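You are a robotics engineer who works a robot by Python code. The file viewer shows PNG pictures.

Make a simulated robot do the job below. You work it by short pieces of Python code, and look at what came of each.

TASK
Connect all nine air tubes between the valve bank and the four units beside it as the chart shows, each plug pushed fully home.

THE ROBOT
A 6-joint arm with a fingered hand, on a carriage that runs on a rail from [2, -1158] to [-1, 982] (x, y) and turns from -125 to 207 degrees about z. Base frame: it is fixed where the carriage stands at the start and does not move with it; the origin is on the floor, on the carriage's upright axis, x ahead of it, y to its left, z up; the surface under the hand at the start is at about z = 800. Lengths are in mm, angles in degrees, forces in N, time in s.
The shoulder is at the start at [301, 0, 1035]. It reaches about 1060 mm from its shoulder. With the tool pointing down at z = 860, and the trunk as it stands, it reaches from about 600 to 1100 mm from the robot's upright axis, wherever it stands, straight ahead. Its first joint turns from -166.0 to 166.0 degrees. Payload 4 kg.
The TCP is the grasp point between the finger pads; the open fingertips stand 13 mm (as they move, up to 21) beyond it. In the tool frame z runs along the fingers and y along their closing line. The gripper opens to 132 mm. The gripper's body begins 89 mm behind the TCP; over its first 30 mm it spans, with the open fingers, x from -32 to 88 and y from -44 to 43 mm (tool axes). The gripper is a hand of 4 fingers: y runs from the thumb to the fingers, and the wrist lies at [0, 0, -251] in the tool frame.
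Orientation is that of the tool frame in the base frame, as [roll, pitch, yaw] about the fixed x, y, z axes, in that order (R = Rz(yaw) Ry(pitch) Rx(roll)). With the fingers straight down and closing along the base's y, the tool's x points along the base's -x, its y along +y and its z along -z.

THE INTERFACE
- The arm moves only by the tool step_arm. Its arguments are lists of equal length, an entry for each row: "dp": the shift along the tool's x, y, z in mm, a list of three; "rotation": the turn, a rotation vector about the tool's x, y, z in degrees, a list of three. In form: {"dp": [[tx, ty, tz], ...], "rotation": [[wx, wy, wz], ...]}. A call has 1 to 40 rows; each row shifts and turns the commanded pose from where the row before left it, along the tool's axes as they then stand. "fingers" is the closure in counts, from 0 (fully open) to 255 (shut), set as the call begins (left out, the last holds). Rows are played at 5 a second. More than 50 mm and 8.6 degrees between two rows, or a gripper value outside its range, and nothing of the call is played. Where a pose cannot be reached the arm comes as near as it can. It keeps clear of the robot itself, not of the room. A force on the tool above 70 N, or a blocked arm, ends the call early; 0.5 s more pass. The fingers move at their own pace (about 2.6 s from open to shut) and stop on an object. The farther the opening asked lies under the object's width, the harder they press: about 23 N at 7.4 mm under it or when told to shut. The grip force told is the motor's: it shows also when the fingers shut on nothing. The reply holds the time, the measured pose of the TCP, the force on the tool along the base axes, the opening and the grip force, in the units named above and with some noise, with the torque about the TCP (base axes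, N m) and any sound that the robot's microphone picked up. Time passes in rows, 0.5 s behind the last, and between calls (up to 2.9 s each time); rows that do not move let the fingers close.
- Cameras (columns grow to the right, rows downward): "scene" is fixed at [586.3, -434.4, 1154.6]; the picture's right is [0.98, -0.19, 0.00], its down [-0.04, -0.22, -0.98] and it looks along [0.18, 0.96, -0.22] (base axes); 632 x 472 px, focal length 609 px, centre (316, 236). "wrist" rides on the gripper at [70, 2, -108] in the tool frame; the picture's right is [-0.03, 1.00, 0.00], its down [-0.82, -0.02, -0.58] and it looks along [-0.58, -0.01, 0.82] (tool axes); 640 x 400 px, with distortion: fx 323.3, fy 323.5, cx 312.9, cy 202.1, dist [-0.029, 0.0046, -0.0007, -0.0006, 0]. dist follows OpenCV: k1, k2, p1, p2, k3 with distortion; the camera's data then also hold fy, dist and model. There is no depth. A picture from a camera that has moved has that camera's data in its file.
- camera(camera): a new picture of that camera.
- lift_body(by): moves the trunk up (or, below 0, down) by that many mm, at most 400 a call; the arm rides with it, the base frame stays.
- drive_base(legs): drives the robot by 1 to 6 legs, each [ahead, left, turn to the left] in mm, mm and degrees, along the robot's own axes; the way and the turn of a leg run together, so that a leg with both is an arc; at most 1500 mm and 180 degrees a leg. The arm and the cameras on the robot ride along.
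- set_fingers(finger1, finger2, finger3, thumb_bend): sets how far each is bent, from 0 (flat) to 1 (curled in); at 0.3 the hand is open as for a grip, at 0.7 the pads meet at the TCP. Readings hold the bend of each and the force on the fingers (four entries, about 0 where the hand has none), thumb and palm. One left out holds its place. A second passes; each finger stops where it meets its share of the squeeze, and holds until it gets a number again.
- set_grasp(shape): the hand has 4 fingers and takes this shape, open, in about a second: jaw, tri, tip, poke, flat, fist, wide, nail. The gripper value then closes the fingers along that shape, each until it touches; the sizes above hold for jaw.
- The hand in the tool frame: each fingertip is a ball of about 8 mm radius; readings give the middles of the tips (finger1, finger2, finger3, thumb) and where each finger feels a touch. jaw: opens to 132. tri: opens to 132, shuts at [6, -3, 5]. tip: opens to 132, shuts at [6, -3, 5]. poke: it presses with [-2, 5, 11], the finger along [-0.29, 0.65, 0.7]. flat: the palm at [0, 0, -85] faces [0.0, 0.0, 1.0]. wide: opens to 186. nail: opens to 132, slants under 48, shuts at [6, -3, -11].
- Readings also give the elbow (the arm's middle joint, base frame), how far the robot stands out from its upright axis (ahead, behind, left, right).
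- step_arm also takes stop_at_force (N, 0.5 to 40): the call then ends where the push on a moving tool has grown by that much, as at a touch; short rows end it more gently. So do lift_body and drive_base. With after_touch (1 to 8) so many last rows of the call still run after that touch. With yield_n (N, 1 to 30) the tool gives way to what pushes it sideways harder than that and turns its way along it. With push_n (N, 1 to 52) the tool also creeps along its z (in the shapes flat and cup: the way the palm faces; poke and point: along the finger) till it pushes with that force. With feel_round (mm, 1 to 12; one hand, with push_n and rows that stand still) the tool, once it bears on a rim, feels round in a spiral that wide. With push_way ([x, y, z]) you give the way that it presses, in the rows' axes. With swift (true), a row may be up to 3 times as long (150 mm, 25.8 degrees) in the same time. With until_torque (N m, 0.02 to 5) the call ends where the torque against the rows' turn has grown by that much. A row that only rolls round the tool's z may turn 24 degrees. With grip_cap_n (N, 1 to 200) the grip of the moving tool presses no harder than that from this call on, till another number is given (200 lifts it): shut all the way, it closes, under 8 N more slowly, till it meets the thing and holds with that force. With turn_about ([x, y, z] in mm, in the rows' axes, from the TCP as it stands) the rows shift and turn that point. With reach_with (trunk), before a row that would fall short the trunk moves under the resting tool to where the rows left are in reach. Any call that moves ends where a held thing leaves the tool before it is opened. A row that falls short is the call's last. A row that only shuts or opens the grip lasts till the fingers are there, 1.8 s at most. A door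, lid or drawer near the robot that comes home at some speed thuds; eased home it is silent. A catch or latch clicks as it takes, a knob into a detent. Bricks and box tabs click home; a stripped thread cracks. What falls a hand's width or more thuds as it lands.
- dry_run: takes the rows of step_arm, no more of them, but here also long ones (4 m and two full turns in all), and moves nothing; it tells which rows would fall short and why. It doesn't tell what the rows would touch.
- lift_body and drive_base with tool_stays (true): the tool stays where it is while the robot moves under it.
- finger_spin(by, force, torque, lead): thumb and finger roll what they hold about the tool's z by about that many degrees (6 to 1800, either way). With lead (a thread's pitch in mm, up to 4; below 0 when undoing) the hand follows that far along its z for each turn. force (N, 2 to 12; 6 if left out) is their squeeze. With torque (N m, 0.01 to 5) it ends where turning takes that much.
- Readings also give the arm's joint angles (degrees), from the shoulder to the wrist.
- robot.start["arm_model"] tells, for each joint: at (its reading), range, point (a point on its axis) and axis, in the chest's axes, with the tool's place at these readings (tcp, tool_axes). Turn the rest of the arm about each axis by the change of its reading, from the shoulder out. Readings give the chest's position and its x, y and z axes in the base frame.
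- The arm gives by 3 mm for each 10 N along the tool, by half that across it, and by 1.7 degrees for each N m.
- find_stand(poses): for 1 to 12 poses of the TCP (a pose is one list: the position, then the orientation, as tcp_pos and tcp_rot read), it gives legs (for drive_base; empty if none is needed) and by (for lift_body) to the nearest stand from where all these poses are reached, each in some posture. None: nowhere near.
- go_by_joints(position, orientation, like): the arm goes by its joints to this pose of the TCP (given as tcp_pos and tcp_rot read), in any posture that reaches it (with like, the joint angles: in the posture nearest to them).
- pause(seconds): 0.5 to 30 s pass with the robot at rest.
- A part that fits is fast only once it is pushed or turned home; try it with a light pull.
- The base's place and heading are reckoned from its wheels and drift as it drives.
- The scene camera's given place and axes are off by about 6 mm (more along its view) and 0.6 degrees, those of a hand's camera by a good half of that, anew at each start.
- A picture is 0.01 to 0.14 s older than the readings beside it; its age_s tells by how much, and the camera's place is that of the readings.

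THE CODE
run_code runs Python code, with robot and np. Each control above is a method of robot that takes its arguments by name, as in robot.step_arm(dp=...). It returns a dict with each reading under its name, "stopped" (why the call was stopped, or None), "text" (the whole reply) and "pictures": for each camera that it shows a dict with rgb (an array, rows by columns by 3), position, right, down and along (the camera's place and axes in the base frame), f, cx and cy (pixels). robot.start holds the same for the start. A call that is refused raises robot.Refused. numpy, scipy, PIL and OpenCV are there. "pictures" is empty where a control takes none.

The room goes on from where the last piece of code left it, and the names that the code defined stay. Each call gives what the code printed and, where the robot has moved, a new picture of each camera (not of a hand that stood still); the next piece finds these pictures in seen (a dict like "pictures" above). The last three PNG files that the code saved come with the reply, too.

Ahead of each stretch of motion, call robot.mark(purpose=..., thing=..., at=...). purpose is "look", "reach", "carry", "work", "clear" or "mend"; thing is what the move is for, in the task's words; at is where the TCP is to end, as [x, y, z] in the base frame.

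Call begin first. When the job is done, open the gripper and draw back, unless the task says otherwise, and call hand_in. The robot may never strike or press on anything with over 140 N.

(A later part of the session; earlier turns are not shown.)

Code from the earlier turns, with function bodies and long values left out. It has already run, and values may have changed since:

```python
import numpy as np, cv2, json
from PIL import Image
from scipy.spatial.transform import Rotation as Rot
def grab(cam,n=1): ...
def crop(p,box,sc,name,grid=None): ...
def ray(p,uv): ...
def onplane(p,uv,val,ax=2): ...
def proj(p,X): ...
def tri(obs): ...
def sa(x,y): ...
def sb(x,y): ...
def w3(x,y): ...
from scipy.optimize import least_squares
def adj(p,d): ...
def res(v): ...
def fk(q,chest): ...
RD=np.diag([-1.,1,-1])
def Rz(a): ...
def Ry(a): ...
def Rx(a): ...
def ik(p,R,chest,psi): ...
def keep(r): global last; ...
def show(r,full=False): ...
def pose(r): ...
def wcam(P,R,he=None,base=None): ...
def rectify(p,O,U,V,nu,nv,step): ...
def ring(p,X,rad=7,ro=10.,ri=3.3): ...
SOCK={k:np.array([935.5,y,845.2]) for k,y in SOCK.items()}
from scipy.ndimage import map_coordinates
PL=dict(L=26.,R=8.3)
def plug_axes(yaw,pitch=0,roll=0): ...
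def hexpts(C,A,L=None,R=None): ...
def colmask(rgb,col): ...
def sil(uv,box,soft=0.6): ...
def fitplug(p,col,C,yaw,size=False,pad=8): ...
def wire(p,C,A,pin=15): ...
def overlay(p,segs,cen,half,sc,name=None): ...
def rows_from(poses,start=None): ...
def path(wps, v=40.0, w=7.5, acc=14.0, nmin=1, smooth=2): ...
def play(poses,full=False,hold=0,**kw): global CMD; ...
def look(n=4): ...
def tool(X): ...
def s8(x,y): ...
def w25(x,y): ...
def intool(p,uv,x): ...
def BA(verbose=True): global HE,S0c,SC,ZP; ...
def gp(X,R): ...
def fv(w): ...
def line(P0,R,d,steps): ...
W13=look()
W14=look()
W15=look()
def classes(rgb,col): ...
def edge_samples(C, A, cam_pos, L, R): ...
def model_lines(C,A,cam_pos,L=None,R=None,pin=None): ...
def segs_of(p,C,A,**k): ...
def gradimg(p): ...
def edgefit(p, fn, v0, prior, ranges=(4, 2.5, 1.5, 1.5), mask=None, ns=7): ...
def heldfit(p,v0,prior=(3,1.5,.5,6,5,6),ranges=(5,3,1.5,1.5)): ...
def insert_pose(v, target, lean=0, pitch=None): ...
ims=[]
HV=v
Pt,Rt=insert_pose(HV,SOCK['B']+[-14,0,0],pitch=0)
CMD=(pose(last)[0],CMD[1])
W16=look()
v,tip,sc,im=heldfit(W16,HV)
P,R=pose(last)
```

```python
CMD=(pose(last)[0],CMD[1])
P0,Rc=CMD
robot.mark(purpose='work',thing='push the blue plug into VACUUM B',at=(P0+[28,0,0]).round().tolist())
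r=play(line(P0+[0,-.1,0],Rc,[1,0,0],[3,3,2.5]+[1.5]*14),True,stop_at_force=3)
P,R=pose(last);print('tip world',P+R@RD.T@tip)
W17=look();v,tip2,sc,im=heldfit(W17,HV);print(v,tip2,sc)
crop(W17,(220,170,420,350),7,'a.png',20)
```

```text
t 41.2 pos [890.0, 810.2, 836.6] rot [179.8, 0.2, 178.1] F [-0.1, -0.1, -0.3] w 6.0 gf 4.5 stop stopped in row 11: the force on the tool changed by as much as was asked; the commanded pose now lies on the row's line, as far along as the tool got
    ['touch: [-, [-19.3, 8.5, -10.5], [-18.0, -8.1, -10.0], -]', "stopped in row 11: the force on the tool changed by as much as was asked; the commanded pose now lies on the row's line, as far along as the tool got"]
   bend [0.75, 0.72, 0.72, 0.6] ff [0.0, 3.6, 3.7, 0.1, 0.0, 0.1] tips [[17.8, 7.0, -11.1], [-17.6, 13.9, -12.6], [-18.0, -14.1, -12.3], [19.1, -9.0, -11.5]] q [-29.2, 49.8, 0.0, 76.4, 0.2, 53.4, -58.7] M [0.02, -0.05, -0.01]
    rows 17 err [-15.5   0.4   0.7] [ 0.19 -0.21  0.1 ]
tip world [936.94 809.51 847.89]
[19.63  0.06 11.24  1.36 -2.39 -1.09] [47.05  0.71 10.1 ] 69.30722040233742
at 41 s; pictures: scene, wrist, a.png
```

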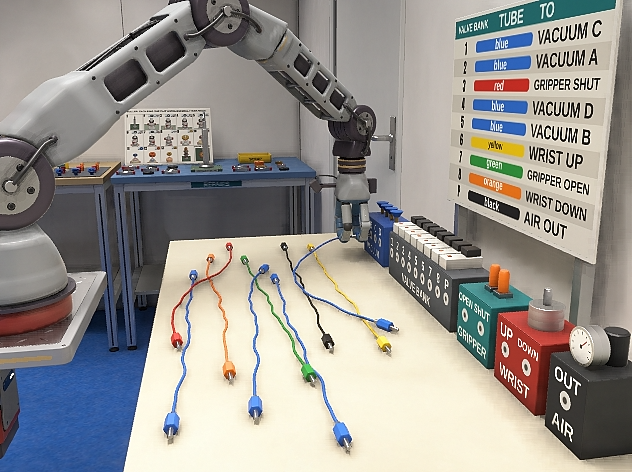

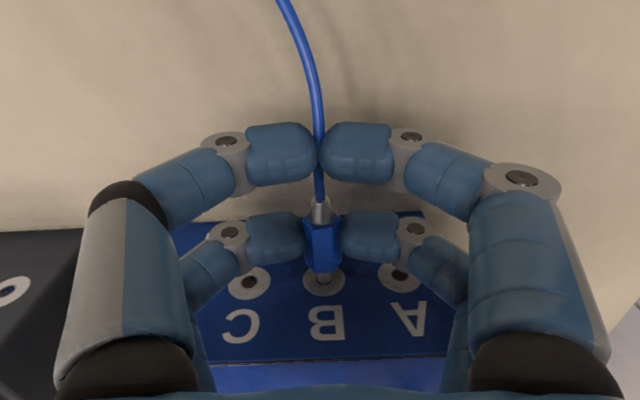

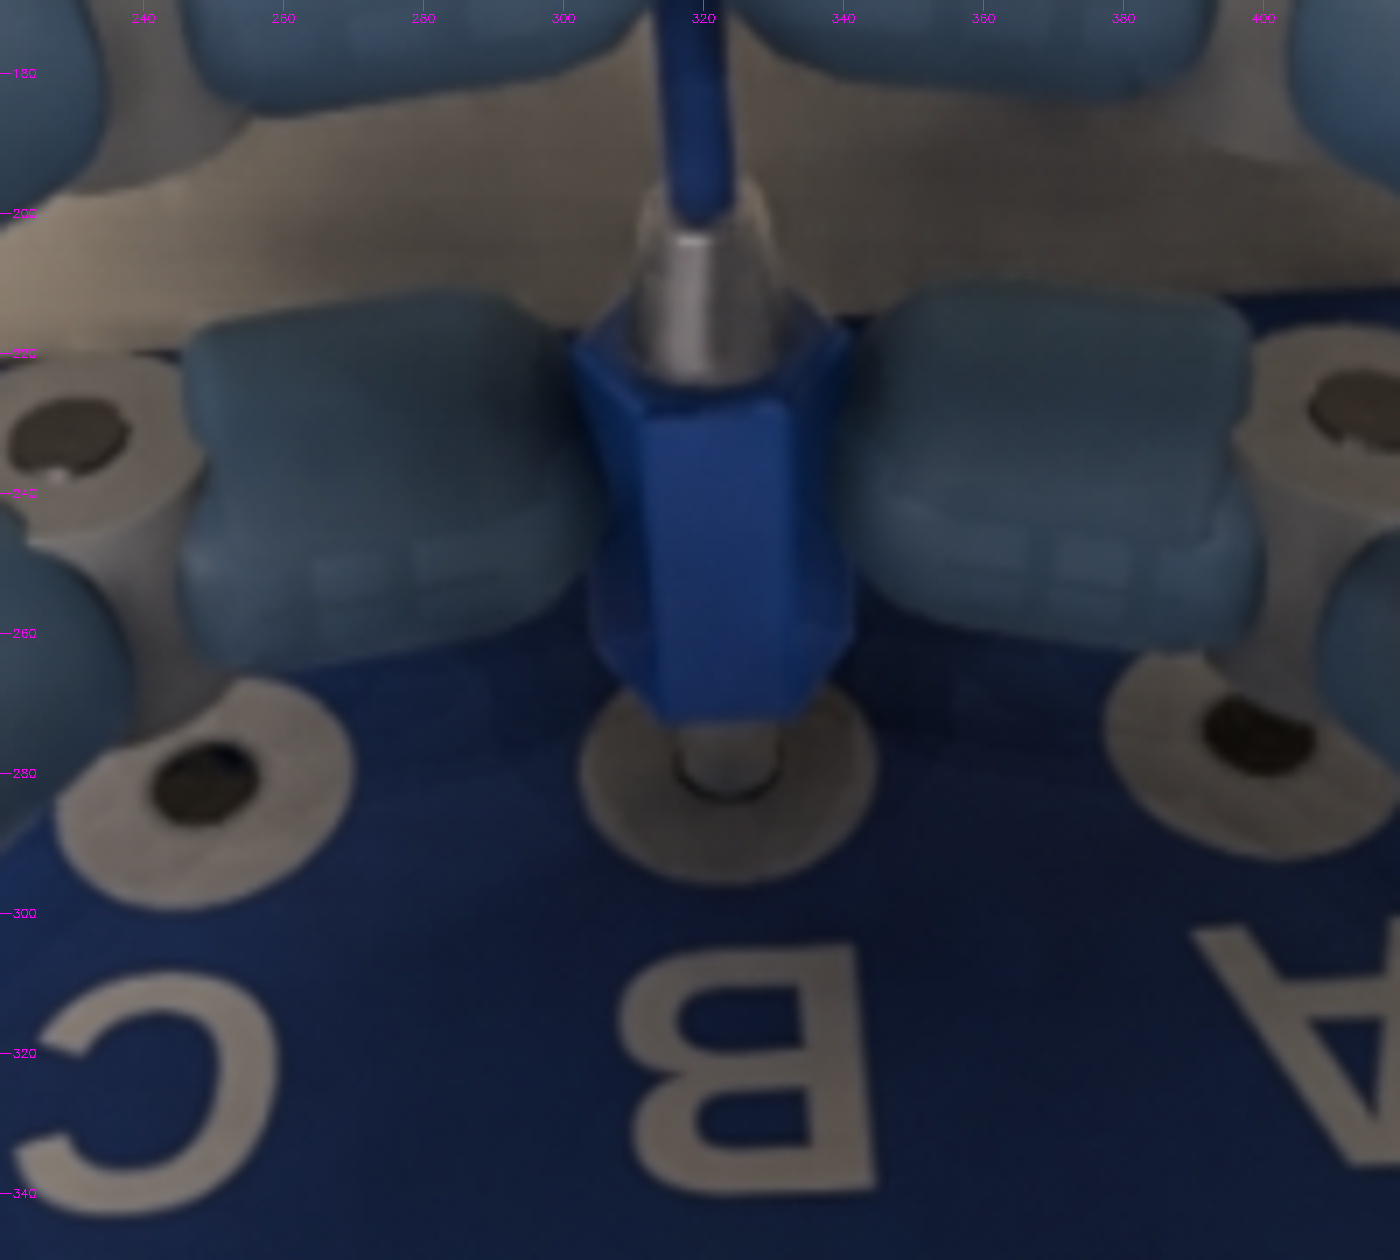

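```python
P0,Rc=CMD
r=play(line(P0+[0,-.2,-.7],Rc,[1,0,0],[1]*14),True,stop_at_force=6)
P,R=pose(last);print('tip world',P+R@RD.T@tip)
W18=look();v,tip2,sc,im=heldfit(W18,HV);print(v,tip2,sc)
crop(W18,(220,170,420,350),7,'a.png',20)
```

```text
t 42.7 pos [892.4, 809.8, 835.8] rot [179.8, 0.2, 178.1] F [0.1, -0.7, 1.2] w 6.0 gf 5.1 stop stopped in row 5: the force on the tool changed by as much as was asked; the commanded pose now lies on the row's line, as far along as the tool got
    ['touch: [-, [-18.6, 7.6, -9.6], [-17.2, -8.3, -9.8], -]', "stopped in row 5: the force on the tool changed by as much as was asked; the commanded pose now lies on the row's line, as far along as the tool got"]
   bend [0.75, 0.72, 0.72, 0.6] ff [0.0, 3.7, 3.9, 0.0, 0.1, 0.0] tips [[17.8, 7.0, -11.1], [-17.6, 13.9, -12.6], [-18.0, -14.1, -12.3], [19.1, -9.0, -11.5]] q [-29.1, 50.0, 0.0, 76.1, 0.1, 53.6, -58.8] M [0.02, -0.02, 0.03]
    rows 14 err [-11.6  -0.2  -0.1] [ 0.19 -0.21  0.1 ]
tip world [939.34 809.11 847.09]
[19.11  0.36 12.28  2.54  1.52 -0.78] [46.52  1.57 13.01] 77.86486451410966
at 43 s; pictures: scene, wrist, a.png
```

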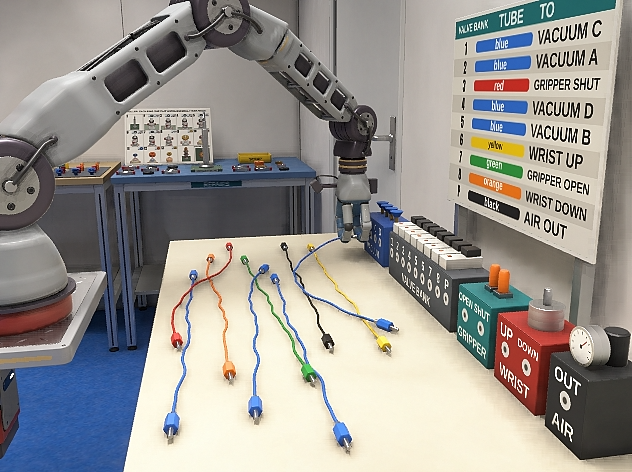

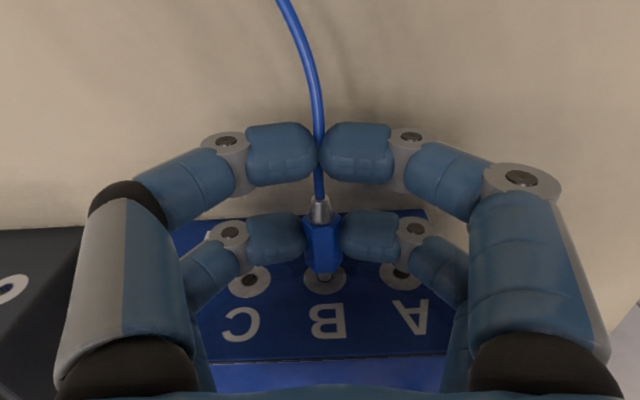

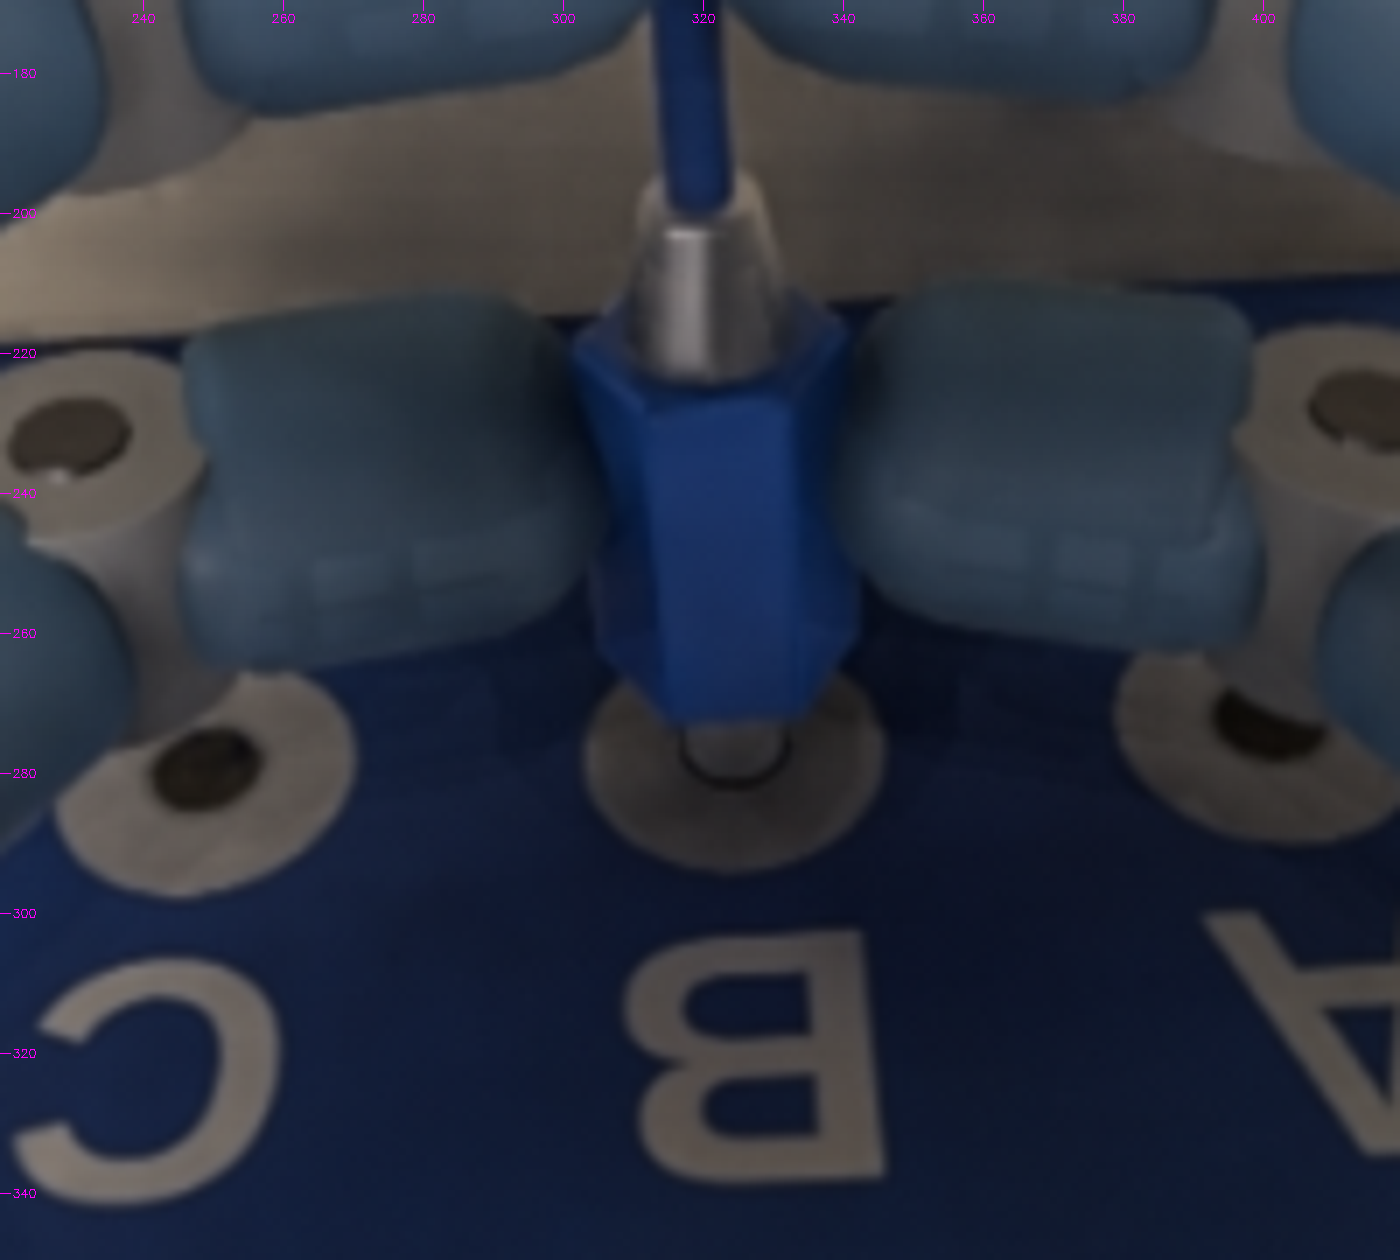

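```python
P0,Rc=CMD
r=play([(P0,Rc)]+line(P0+[0,0,0],Rc,[1,0,0],[.8]*6),True,stop_at_force=12,grip_cap_n=9,hold=2)
P,R=pose(last);print('tip world',P+R@RD.T@tip)
W19=look();v,tip2,sc,im=heldfit(W19,HV);print(v,tip2,sc)
crop(W19,(220,170,420,350),7,'a.png',20)
```

```text
t 44.7 pos [895.1, 809.5, 836.1] rot [179.9, 0.1, 178.1] F [-7.1, -1.1, 2.7] w 4.3 gf 9.3 stop None
    ['mean force: [-6.51, 0.64, 1.44]', 'touch: [-, [-19.2, 8.5, -9.2], [-17.9, -7.8, -10.8], -]']
   bend [0.75, 0.72, 0.73, 0.61] ff [0.1, 7.3, 8.0, 0.0, 0.0, 0.0] tips [[17.5, 5.6, -11.4], [-18.0, 13.1, -12.0], [-18.0, -13.2, -12.0], [19.3, -8.3, -11.2]] q [-29.0, 50.4, 0.0, 75.5, 0.1, 53.9, -58.9] M [-0.01, -0.11, 0.02]
    rows 9 err [-2.1 -0.3  0.3] [ 0.1 -0.1  0.1]
tip world [942.06 808.83 847.31]
[19.08  0.57 11.57  1.03  6.94  1.94] [46.32  1.06 14.89] 72.05665475301201
at 45 s; pictures: scene, wrist, a.png
```

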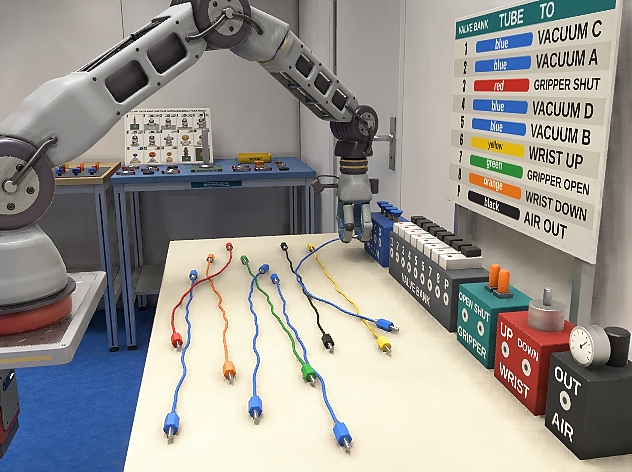

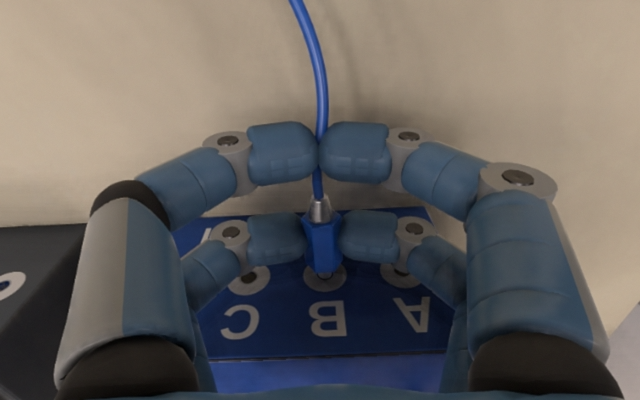

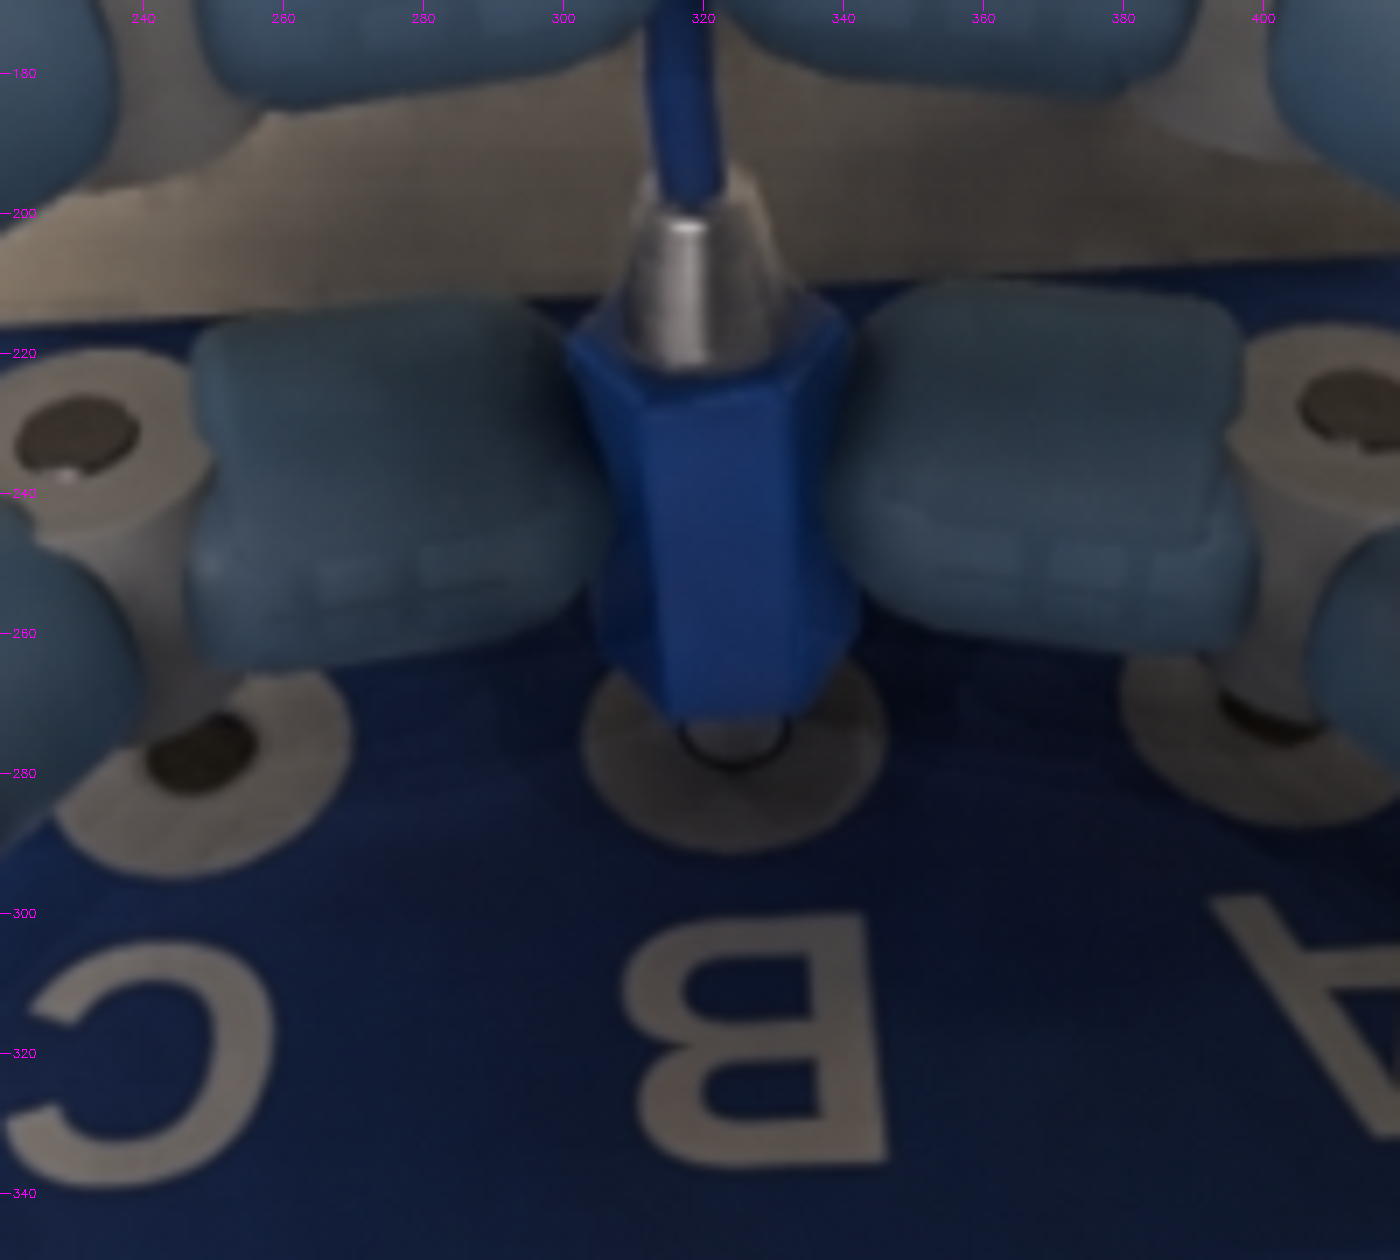

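```python
P0,Rc=CMD
r=play(line(P0+[0,.1,.3],Rc,[1,0,0],[1.5,1.5,1.5,1.2]+[1]*7),True,stop_at_force=8,hold=2)
P,R=pose(last);print('tip world',P+R@RD.T@tip)
W20=look();v,tip2,sc,im=heldfit(W20,HV);print(v,tip2,sc)
crop(W20,(220,170,420,350),7,'a.png',20)
```

```text
t 46.3 pos [895.8, 810.1, 835.5] rot [179.9, 0.2, 178.1] F [-2.2, -0.5, 2.1] w 4.3 gf 8.7 stop stopped in row 5: the force on the tool changed by as much as was asked; the commanded pose now lies on the row's line, as far along as the tool got
    ['touch: [-, [-19.2, 8.5, -9.5], [-18.1, -7.7, -9.6], -]', "stopped in row 5: the force on the tool changed by as much as was asked; the commanded pose now lies on the row's line, as far along as the tool got"]
   bend [0.75, 0.72, 0.72, 0.61] ff [0.1, 7.3, 8.1, 0.0, 0.1, 0.1] tips [[17.5, 5.6, -11.4], [-18.0, 13.1, -12.0], [-18.0, -13.2, -12.0], [19.3, -8.3, -11.2]] q [-28.9, 50.4, 0.0, 75.3, 0.1, 54.0, -58.9] M [0.04, -0.1, -0.01]
    rows 13 err [-14.1   0.2  -0.6] [ 0.09 -0.2   0.1 ]
tip world [942.74 809.43 846.79]
[16.68  0.41 13.18  2.38  2.42 -0.37] [44.09  1.55 14.34] 75.30818048133726
at 46 s; pictures: scene, wrist, a.png
```

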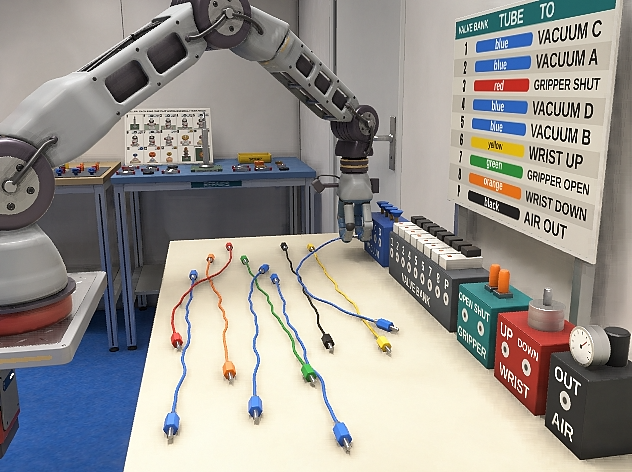

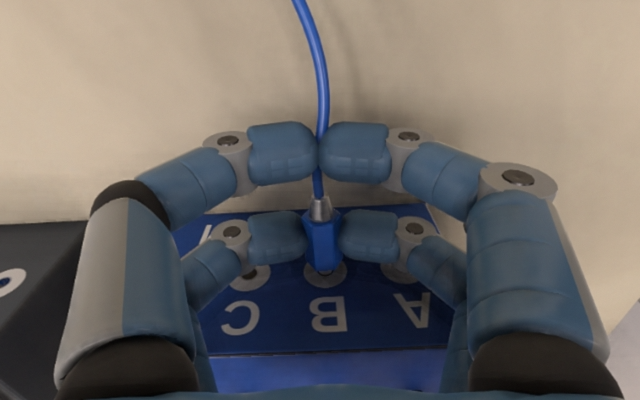

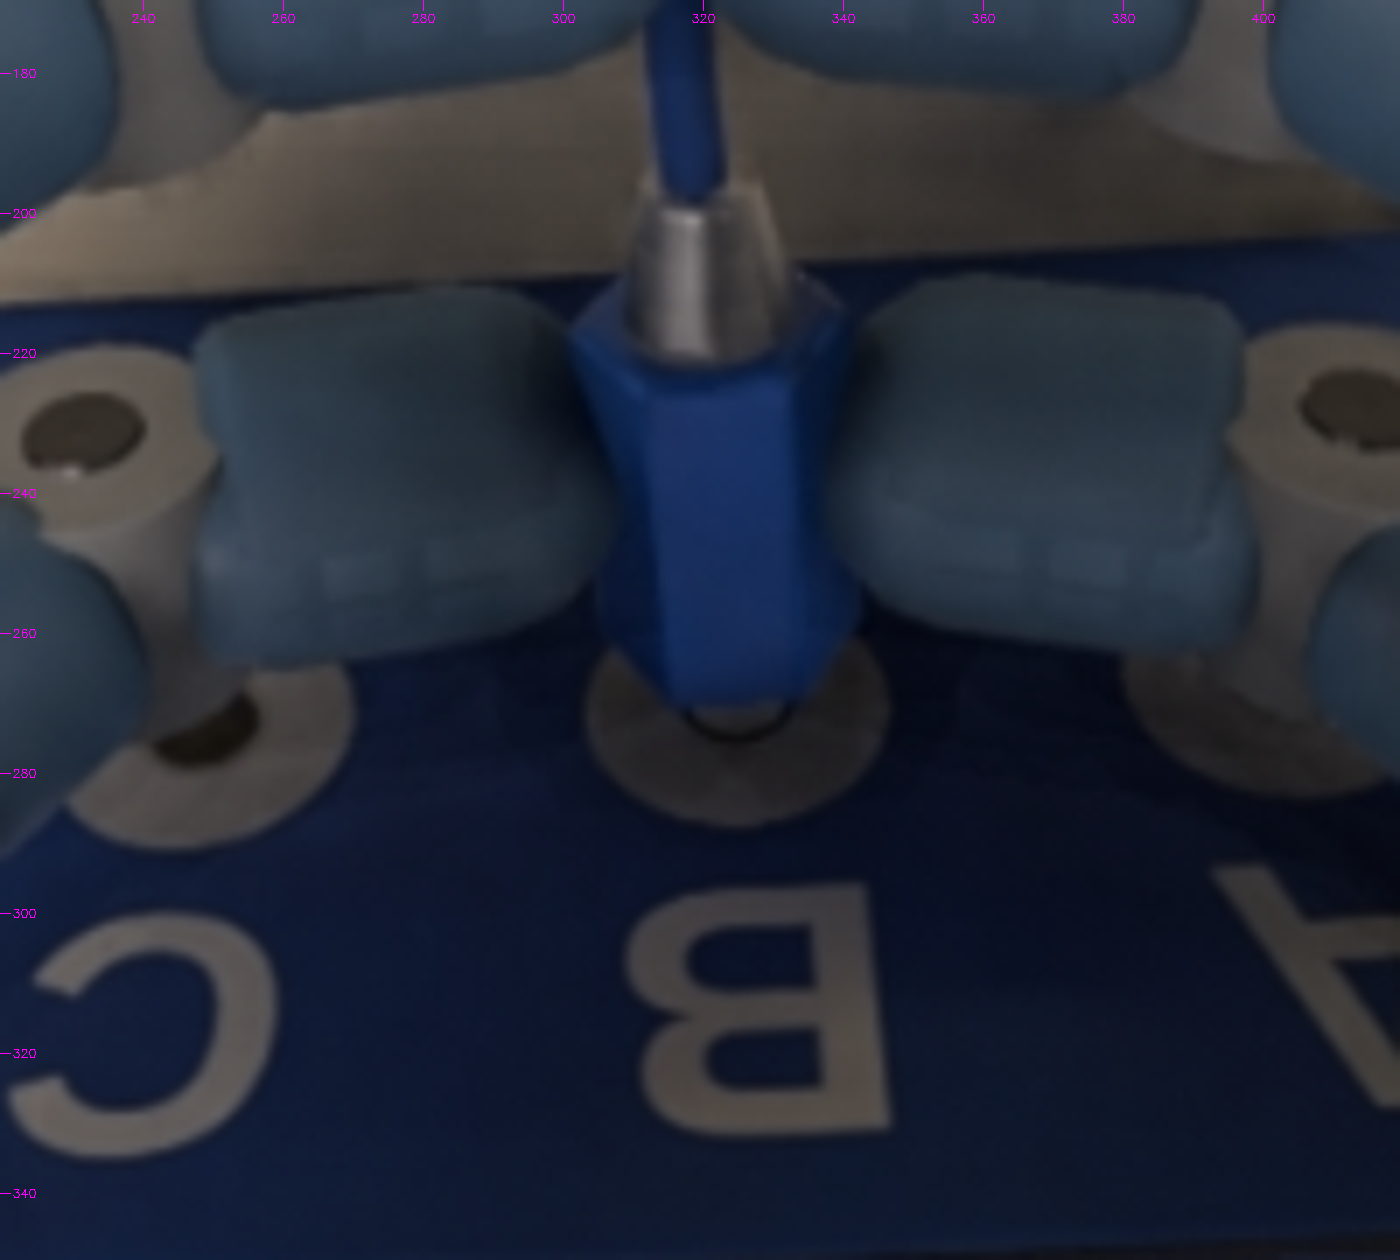

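```python
def circ(Cc,r,n=12,a0=0,a1=360):
    a=np.radians(np.linspace(a0,a1,n+1));Pp=[np.array(Cc)+r*np.array([0,np.cos(t),np.sin(t)]) for t in a];return list(zip(Pp,Pp[1:]))
ims=[]
for nm in ('W16','W17','W18','W19','W20'):
    p=globals()[nm];P,R=p['PR']
    def fn(v):
        E=[]
        for k,dy in (('B',0),('A',34),('C',-34)):
            E+=circ(np.array([v[0],v[1]+dy,v[2]]),v[3],6,10,170)
        return E
    X=ring(p,SOCK['B'],rad=3)[1] if nm=='W16' else np.array([934.7,809,847.3])
    v,sc=edgefit(p,fn,[*X,9.6],np.array([3,3,3,.5]),ranges=(5,3,1.5,1.5))
    hv,tp,_,_=heldfit(p,[19,0,11.5,1,0,0],prior=(3,1.5,.1,3,1,3))
    Cw=P+R@RD.T@hv[:3]
    print(nm,'sock',v,round(sc),'held',hv,'gap',round(v[0]-Cw[0]-PL['L']/2,1),'dy dz',(Cw-v[:3])[1:])
    if nm in('W17','W20'): ims.append(overlay(p,[tuple(proj(p,np.array(e))) for e in fn(v)]+segs_of(p,Cw,R@RD.T@plug_axes(*hv[3:])),(320,260),100,4.5))
Image.fromarray(np.hstack(ims)).save('a.png')
crop(grab('scene',4),(320,200,400,270),14,'b.png',20)
```

```text
W16 sock [934.95 808.85 847.23   9.92] 144 held [19.63  0.06 11.5   1.79 -0.87 -0.31] gap 28.2 dy dz [0.3  0.24]
W17 sock [933.57 809.26 847.26   9.81] 140 held [19.47  0.05 11.5   1.24 -2.46 -1.14] gap 13.0 dy dz [0.31 0.9 ]
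W18 sock [934.04 809.35 846.94   9.85] 137 held [19.83  0.37 11.55  2.54  1.96 -0.64] gap 10.7 dy dz [0.12 0.48]
W19 sock [934.7  809.18 847.52   9.82] 133 held [19.16  0.56 11.5   1.2   6.92  1.94] gap 9.3 dy dz [0.23 0.12]
W20 sock [933.9  810.02 846.09   9.82] 123 held [16.56  0.4  13.31  2.43  2.36 -0.5 ] gap 10.4 dy dz [-0.09  2.78]
at 46 s; pictures: a.png, b.png
```

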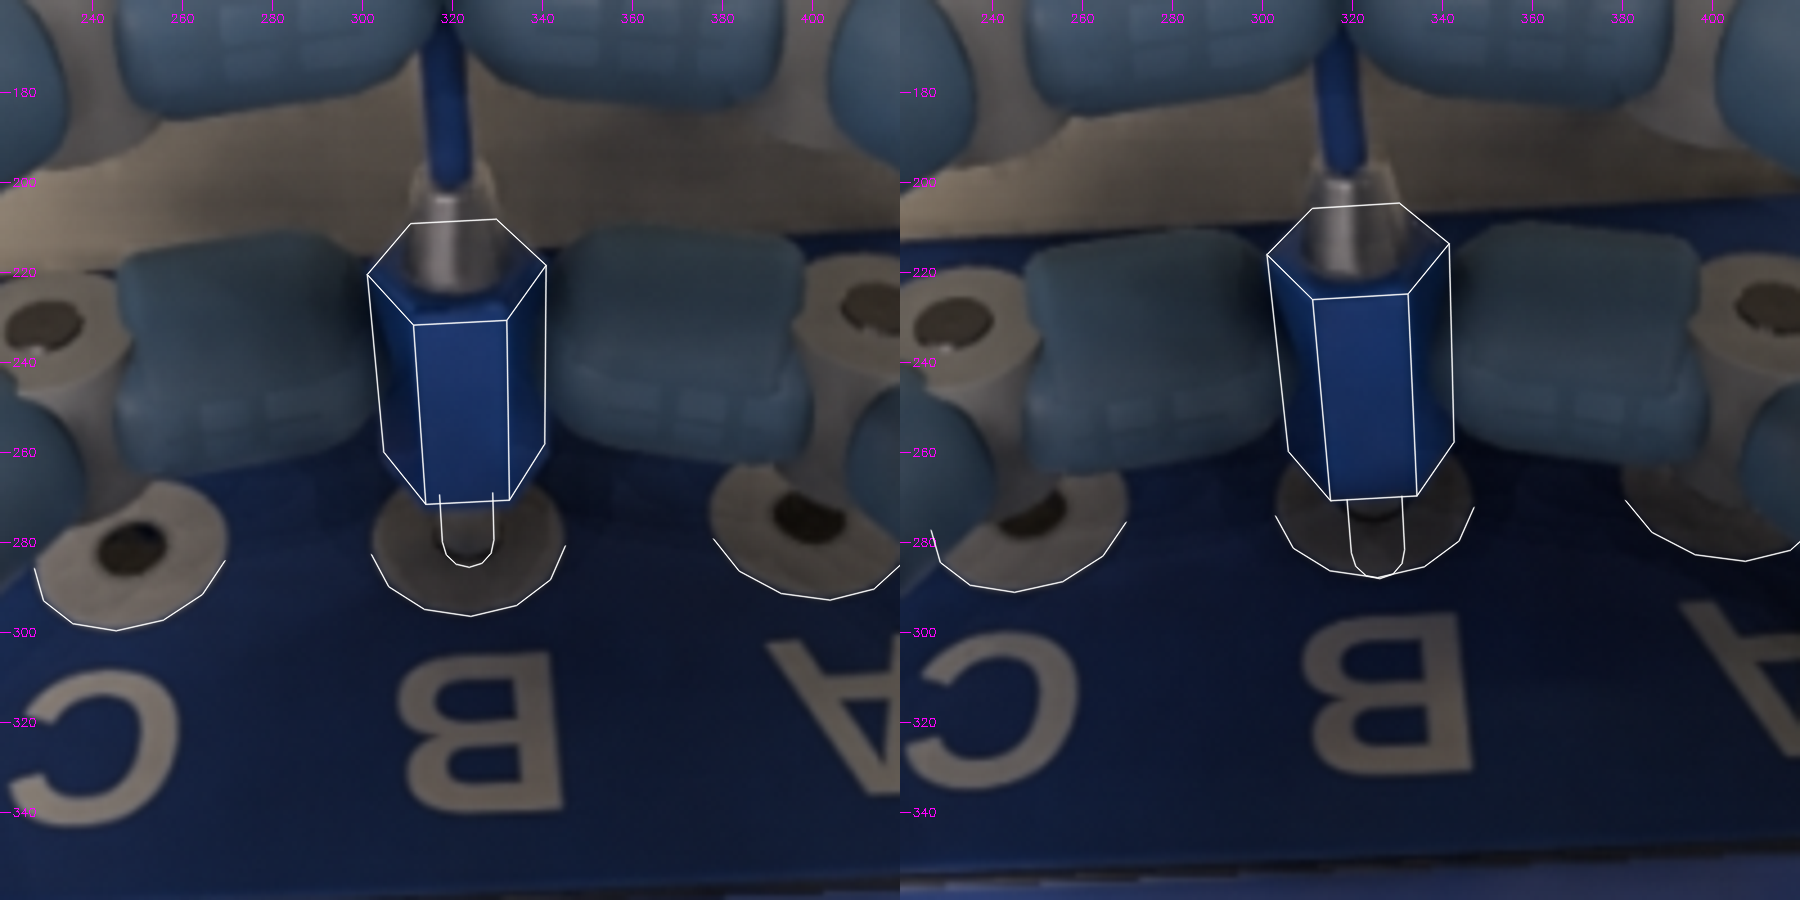

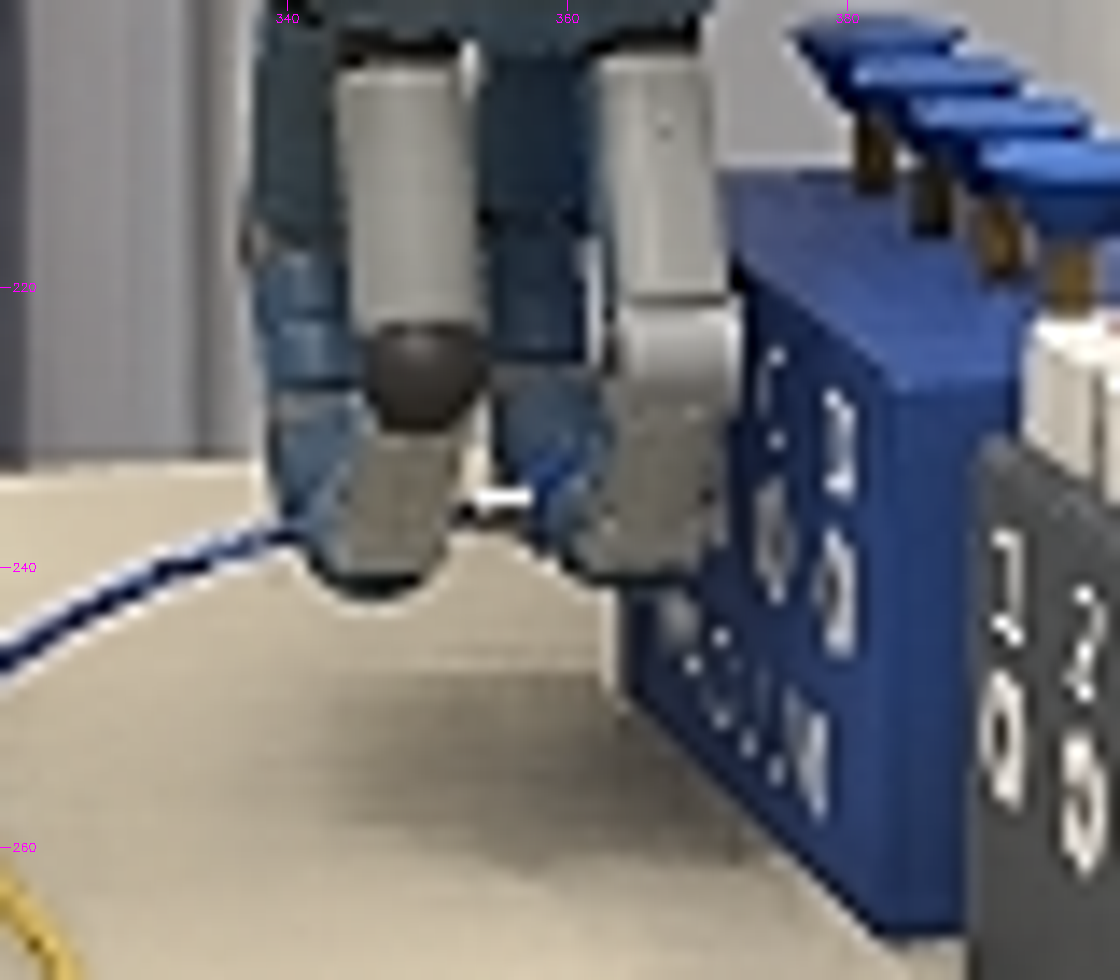

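```python
P0,Rc=CMD
r=play([(P0,Rc)]*2+line(P0+[0,-.2,.4],Rc,[1,0,0],[2,2,1.5,1.5]+[1]*8),True,stop_at_force=23,grip_cap_n=17,hold=2)
W21=look();v,tip2,sc,im=heldfit(W21,HV);print(v,tip2,sc)
crop(W21,(220,170,420,350),7,'a.png',20)
```

```text
t 50.0 pos [905.7, 810.0, 837.1] rot [179.8, 0.3, 178.1] F [-22.7, -1.2, 4.5] w 3.9 gf 15.7 stop None
    ['mean force: [-22.68, -0.45, 4.7]', 'touch: [-, [-19.0, 7.8, -9.9], [-18.9, -8.2, -10.6], -]', 'heard: snap']
   bend [0.76, 0.73, 0.73, 0.85] ff [0.0, 13.2, 12.2, 0.0, 0.0, 0.1] tips [[18.1, 5.7, -11.0], [-18.4, 13.4, -12.6], [-18.0, -13.2, -12.0], [19.3, -8.3, -11.2]] q [-28.5, 51.5, 0.0, 72.9, 0.0, 55.3, -59.4] M [0.05, -0.37, 0.08]
    rows 16 err [-5.1  0.1  1.2] [ 0.19 -0.31  0.1 ]
[19.02 -0.08 11.85  2.6  -1.46 -7.26] [46.43  1.16 11.15] 42.344979559004386
at 50 s; pictures: scene, wrist, a.png
```

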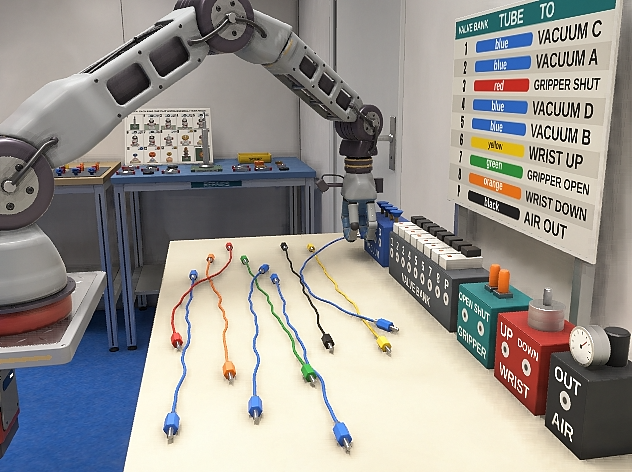

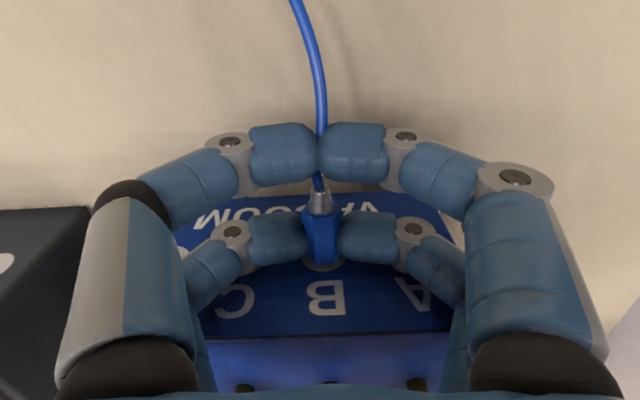

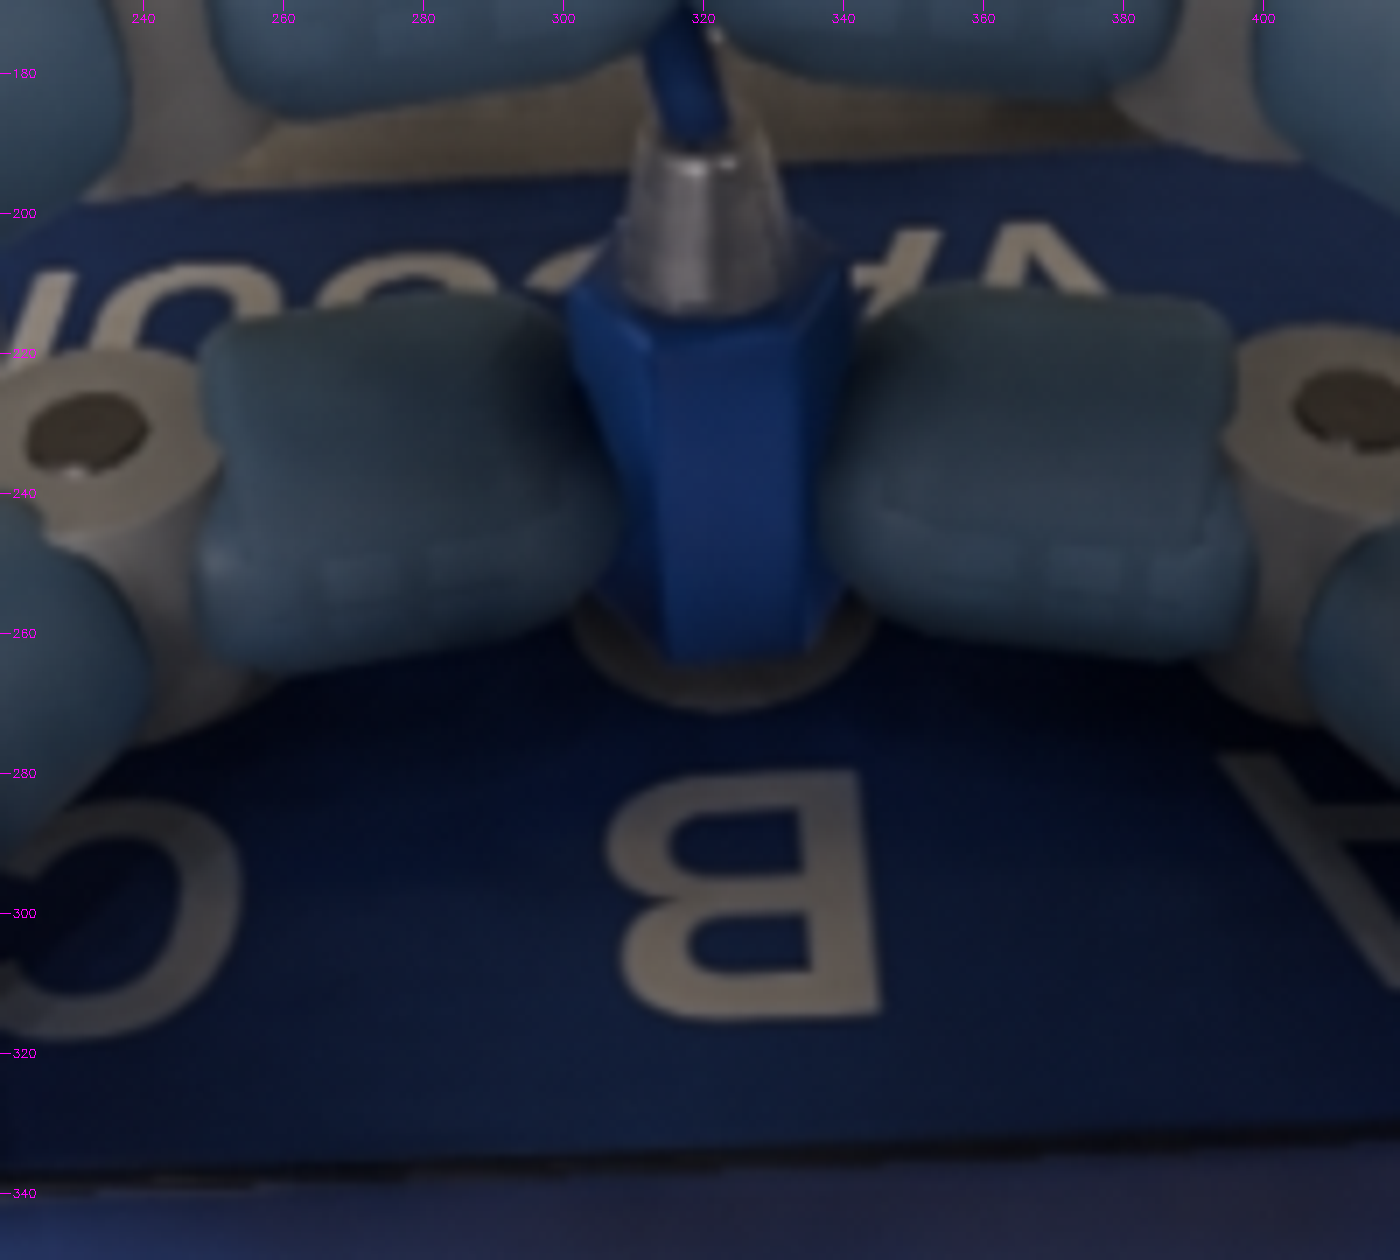

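```python
P0,Rc=CMD
robot.mark(purpose='work',thing='light pull on the plug in VACUUM B',at=(P0+[-9,0,0]).round().tolist())
r=play([(P0+[-4,0,.2],Rc),(P0+[-7.5,0,.4],Rc),(P0+[-9.5,0,.4],Rc)],True,hold=3)
W22=look();crop(W22,(220,170,420,350),7,'a.png',20)
```

```text
t 51.4 pos [902.9, 810.3, 837.3] rot [179.7, 0.3, 177.9] F [-0.2, 0.5, 4.0] w 3.3 gf 5.3 stop None
    ['mean force: [-0.15, -0.76, 3.86]', 'touch: [-, [-19.3, 7.6, -8.2], [-17.7, -8.9, -8.5], -]']
   bend [0.75, 0.72, 0.72, 0.85] ff [0.0, 5.0, 5.9, 0.1, 0.0, 0.0] tips [[18.2, 6.0, -10.9], [-18.7, 12.9, -11.2], [-17.7, -13.4, -10.4], [19.3, -8.3, -11.2]] q [-28.6, 51.0, 0.0, 73.7, 0.1, 54.9, -59.1] M [-0.01, -0.08, -0.05]
    rows 6 err [1.6 0.4 1. ] [ 0.29 -0.31 -0.1 ]
at 51 s; pictures: scene, wrist, a.png
```

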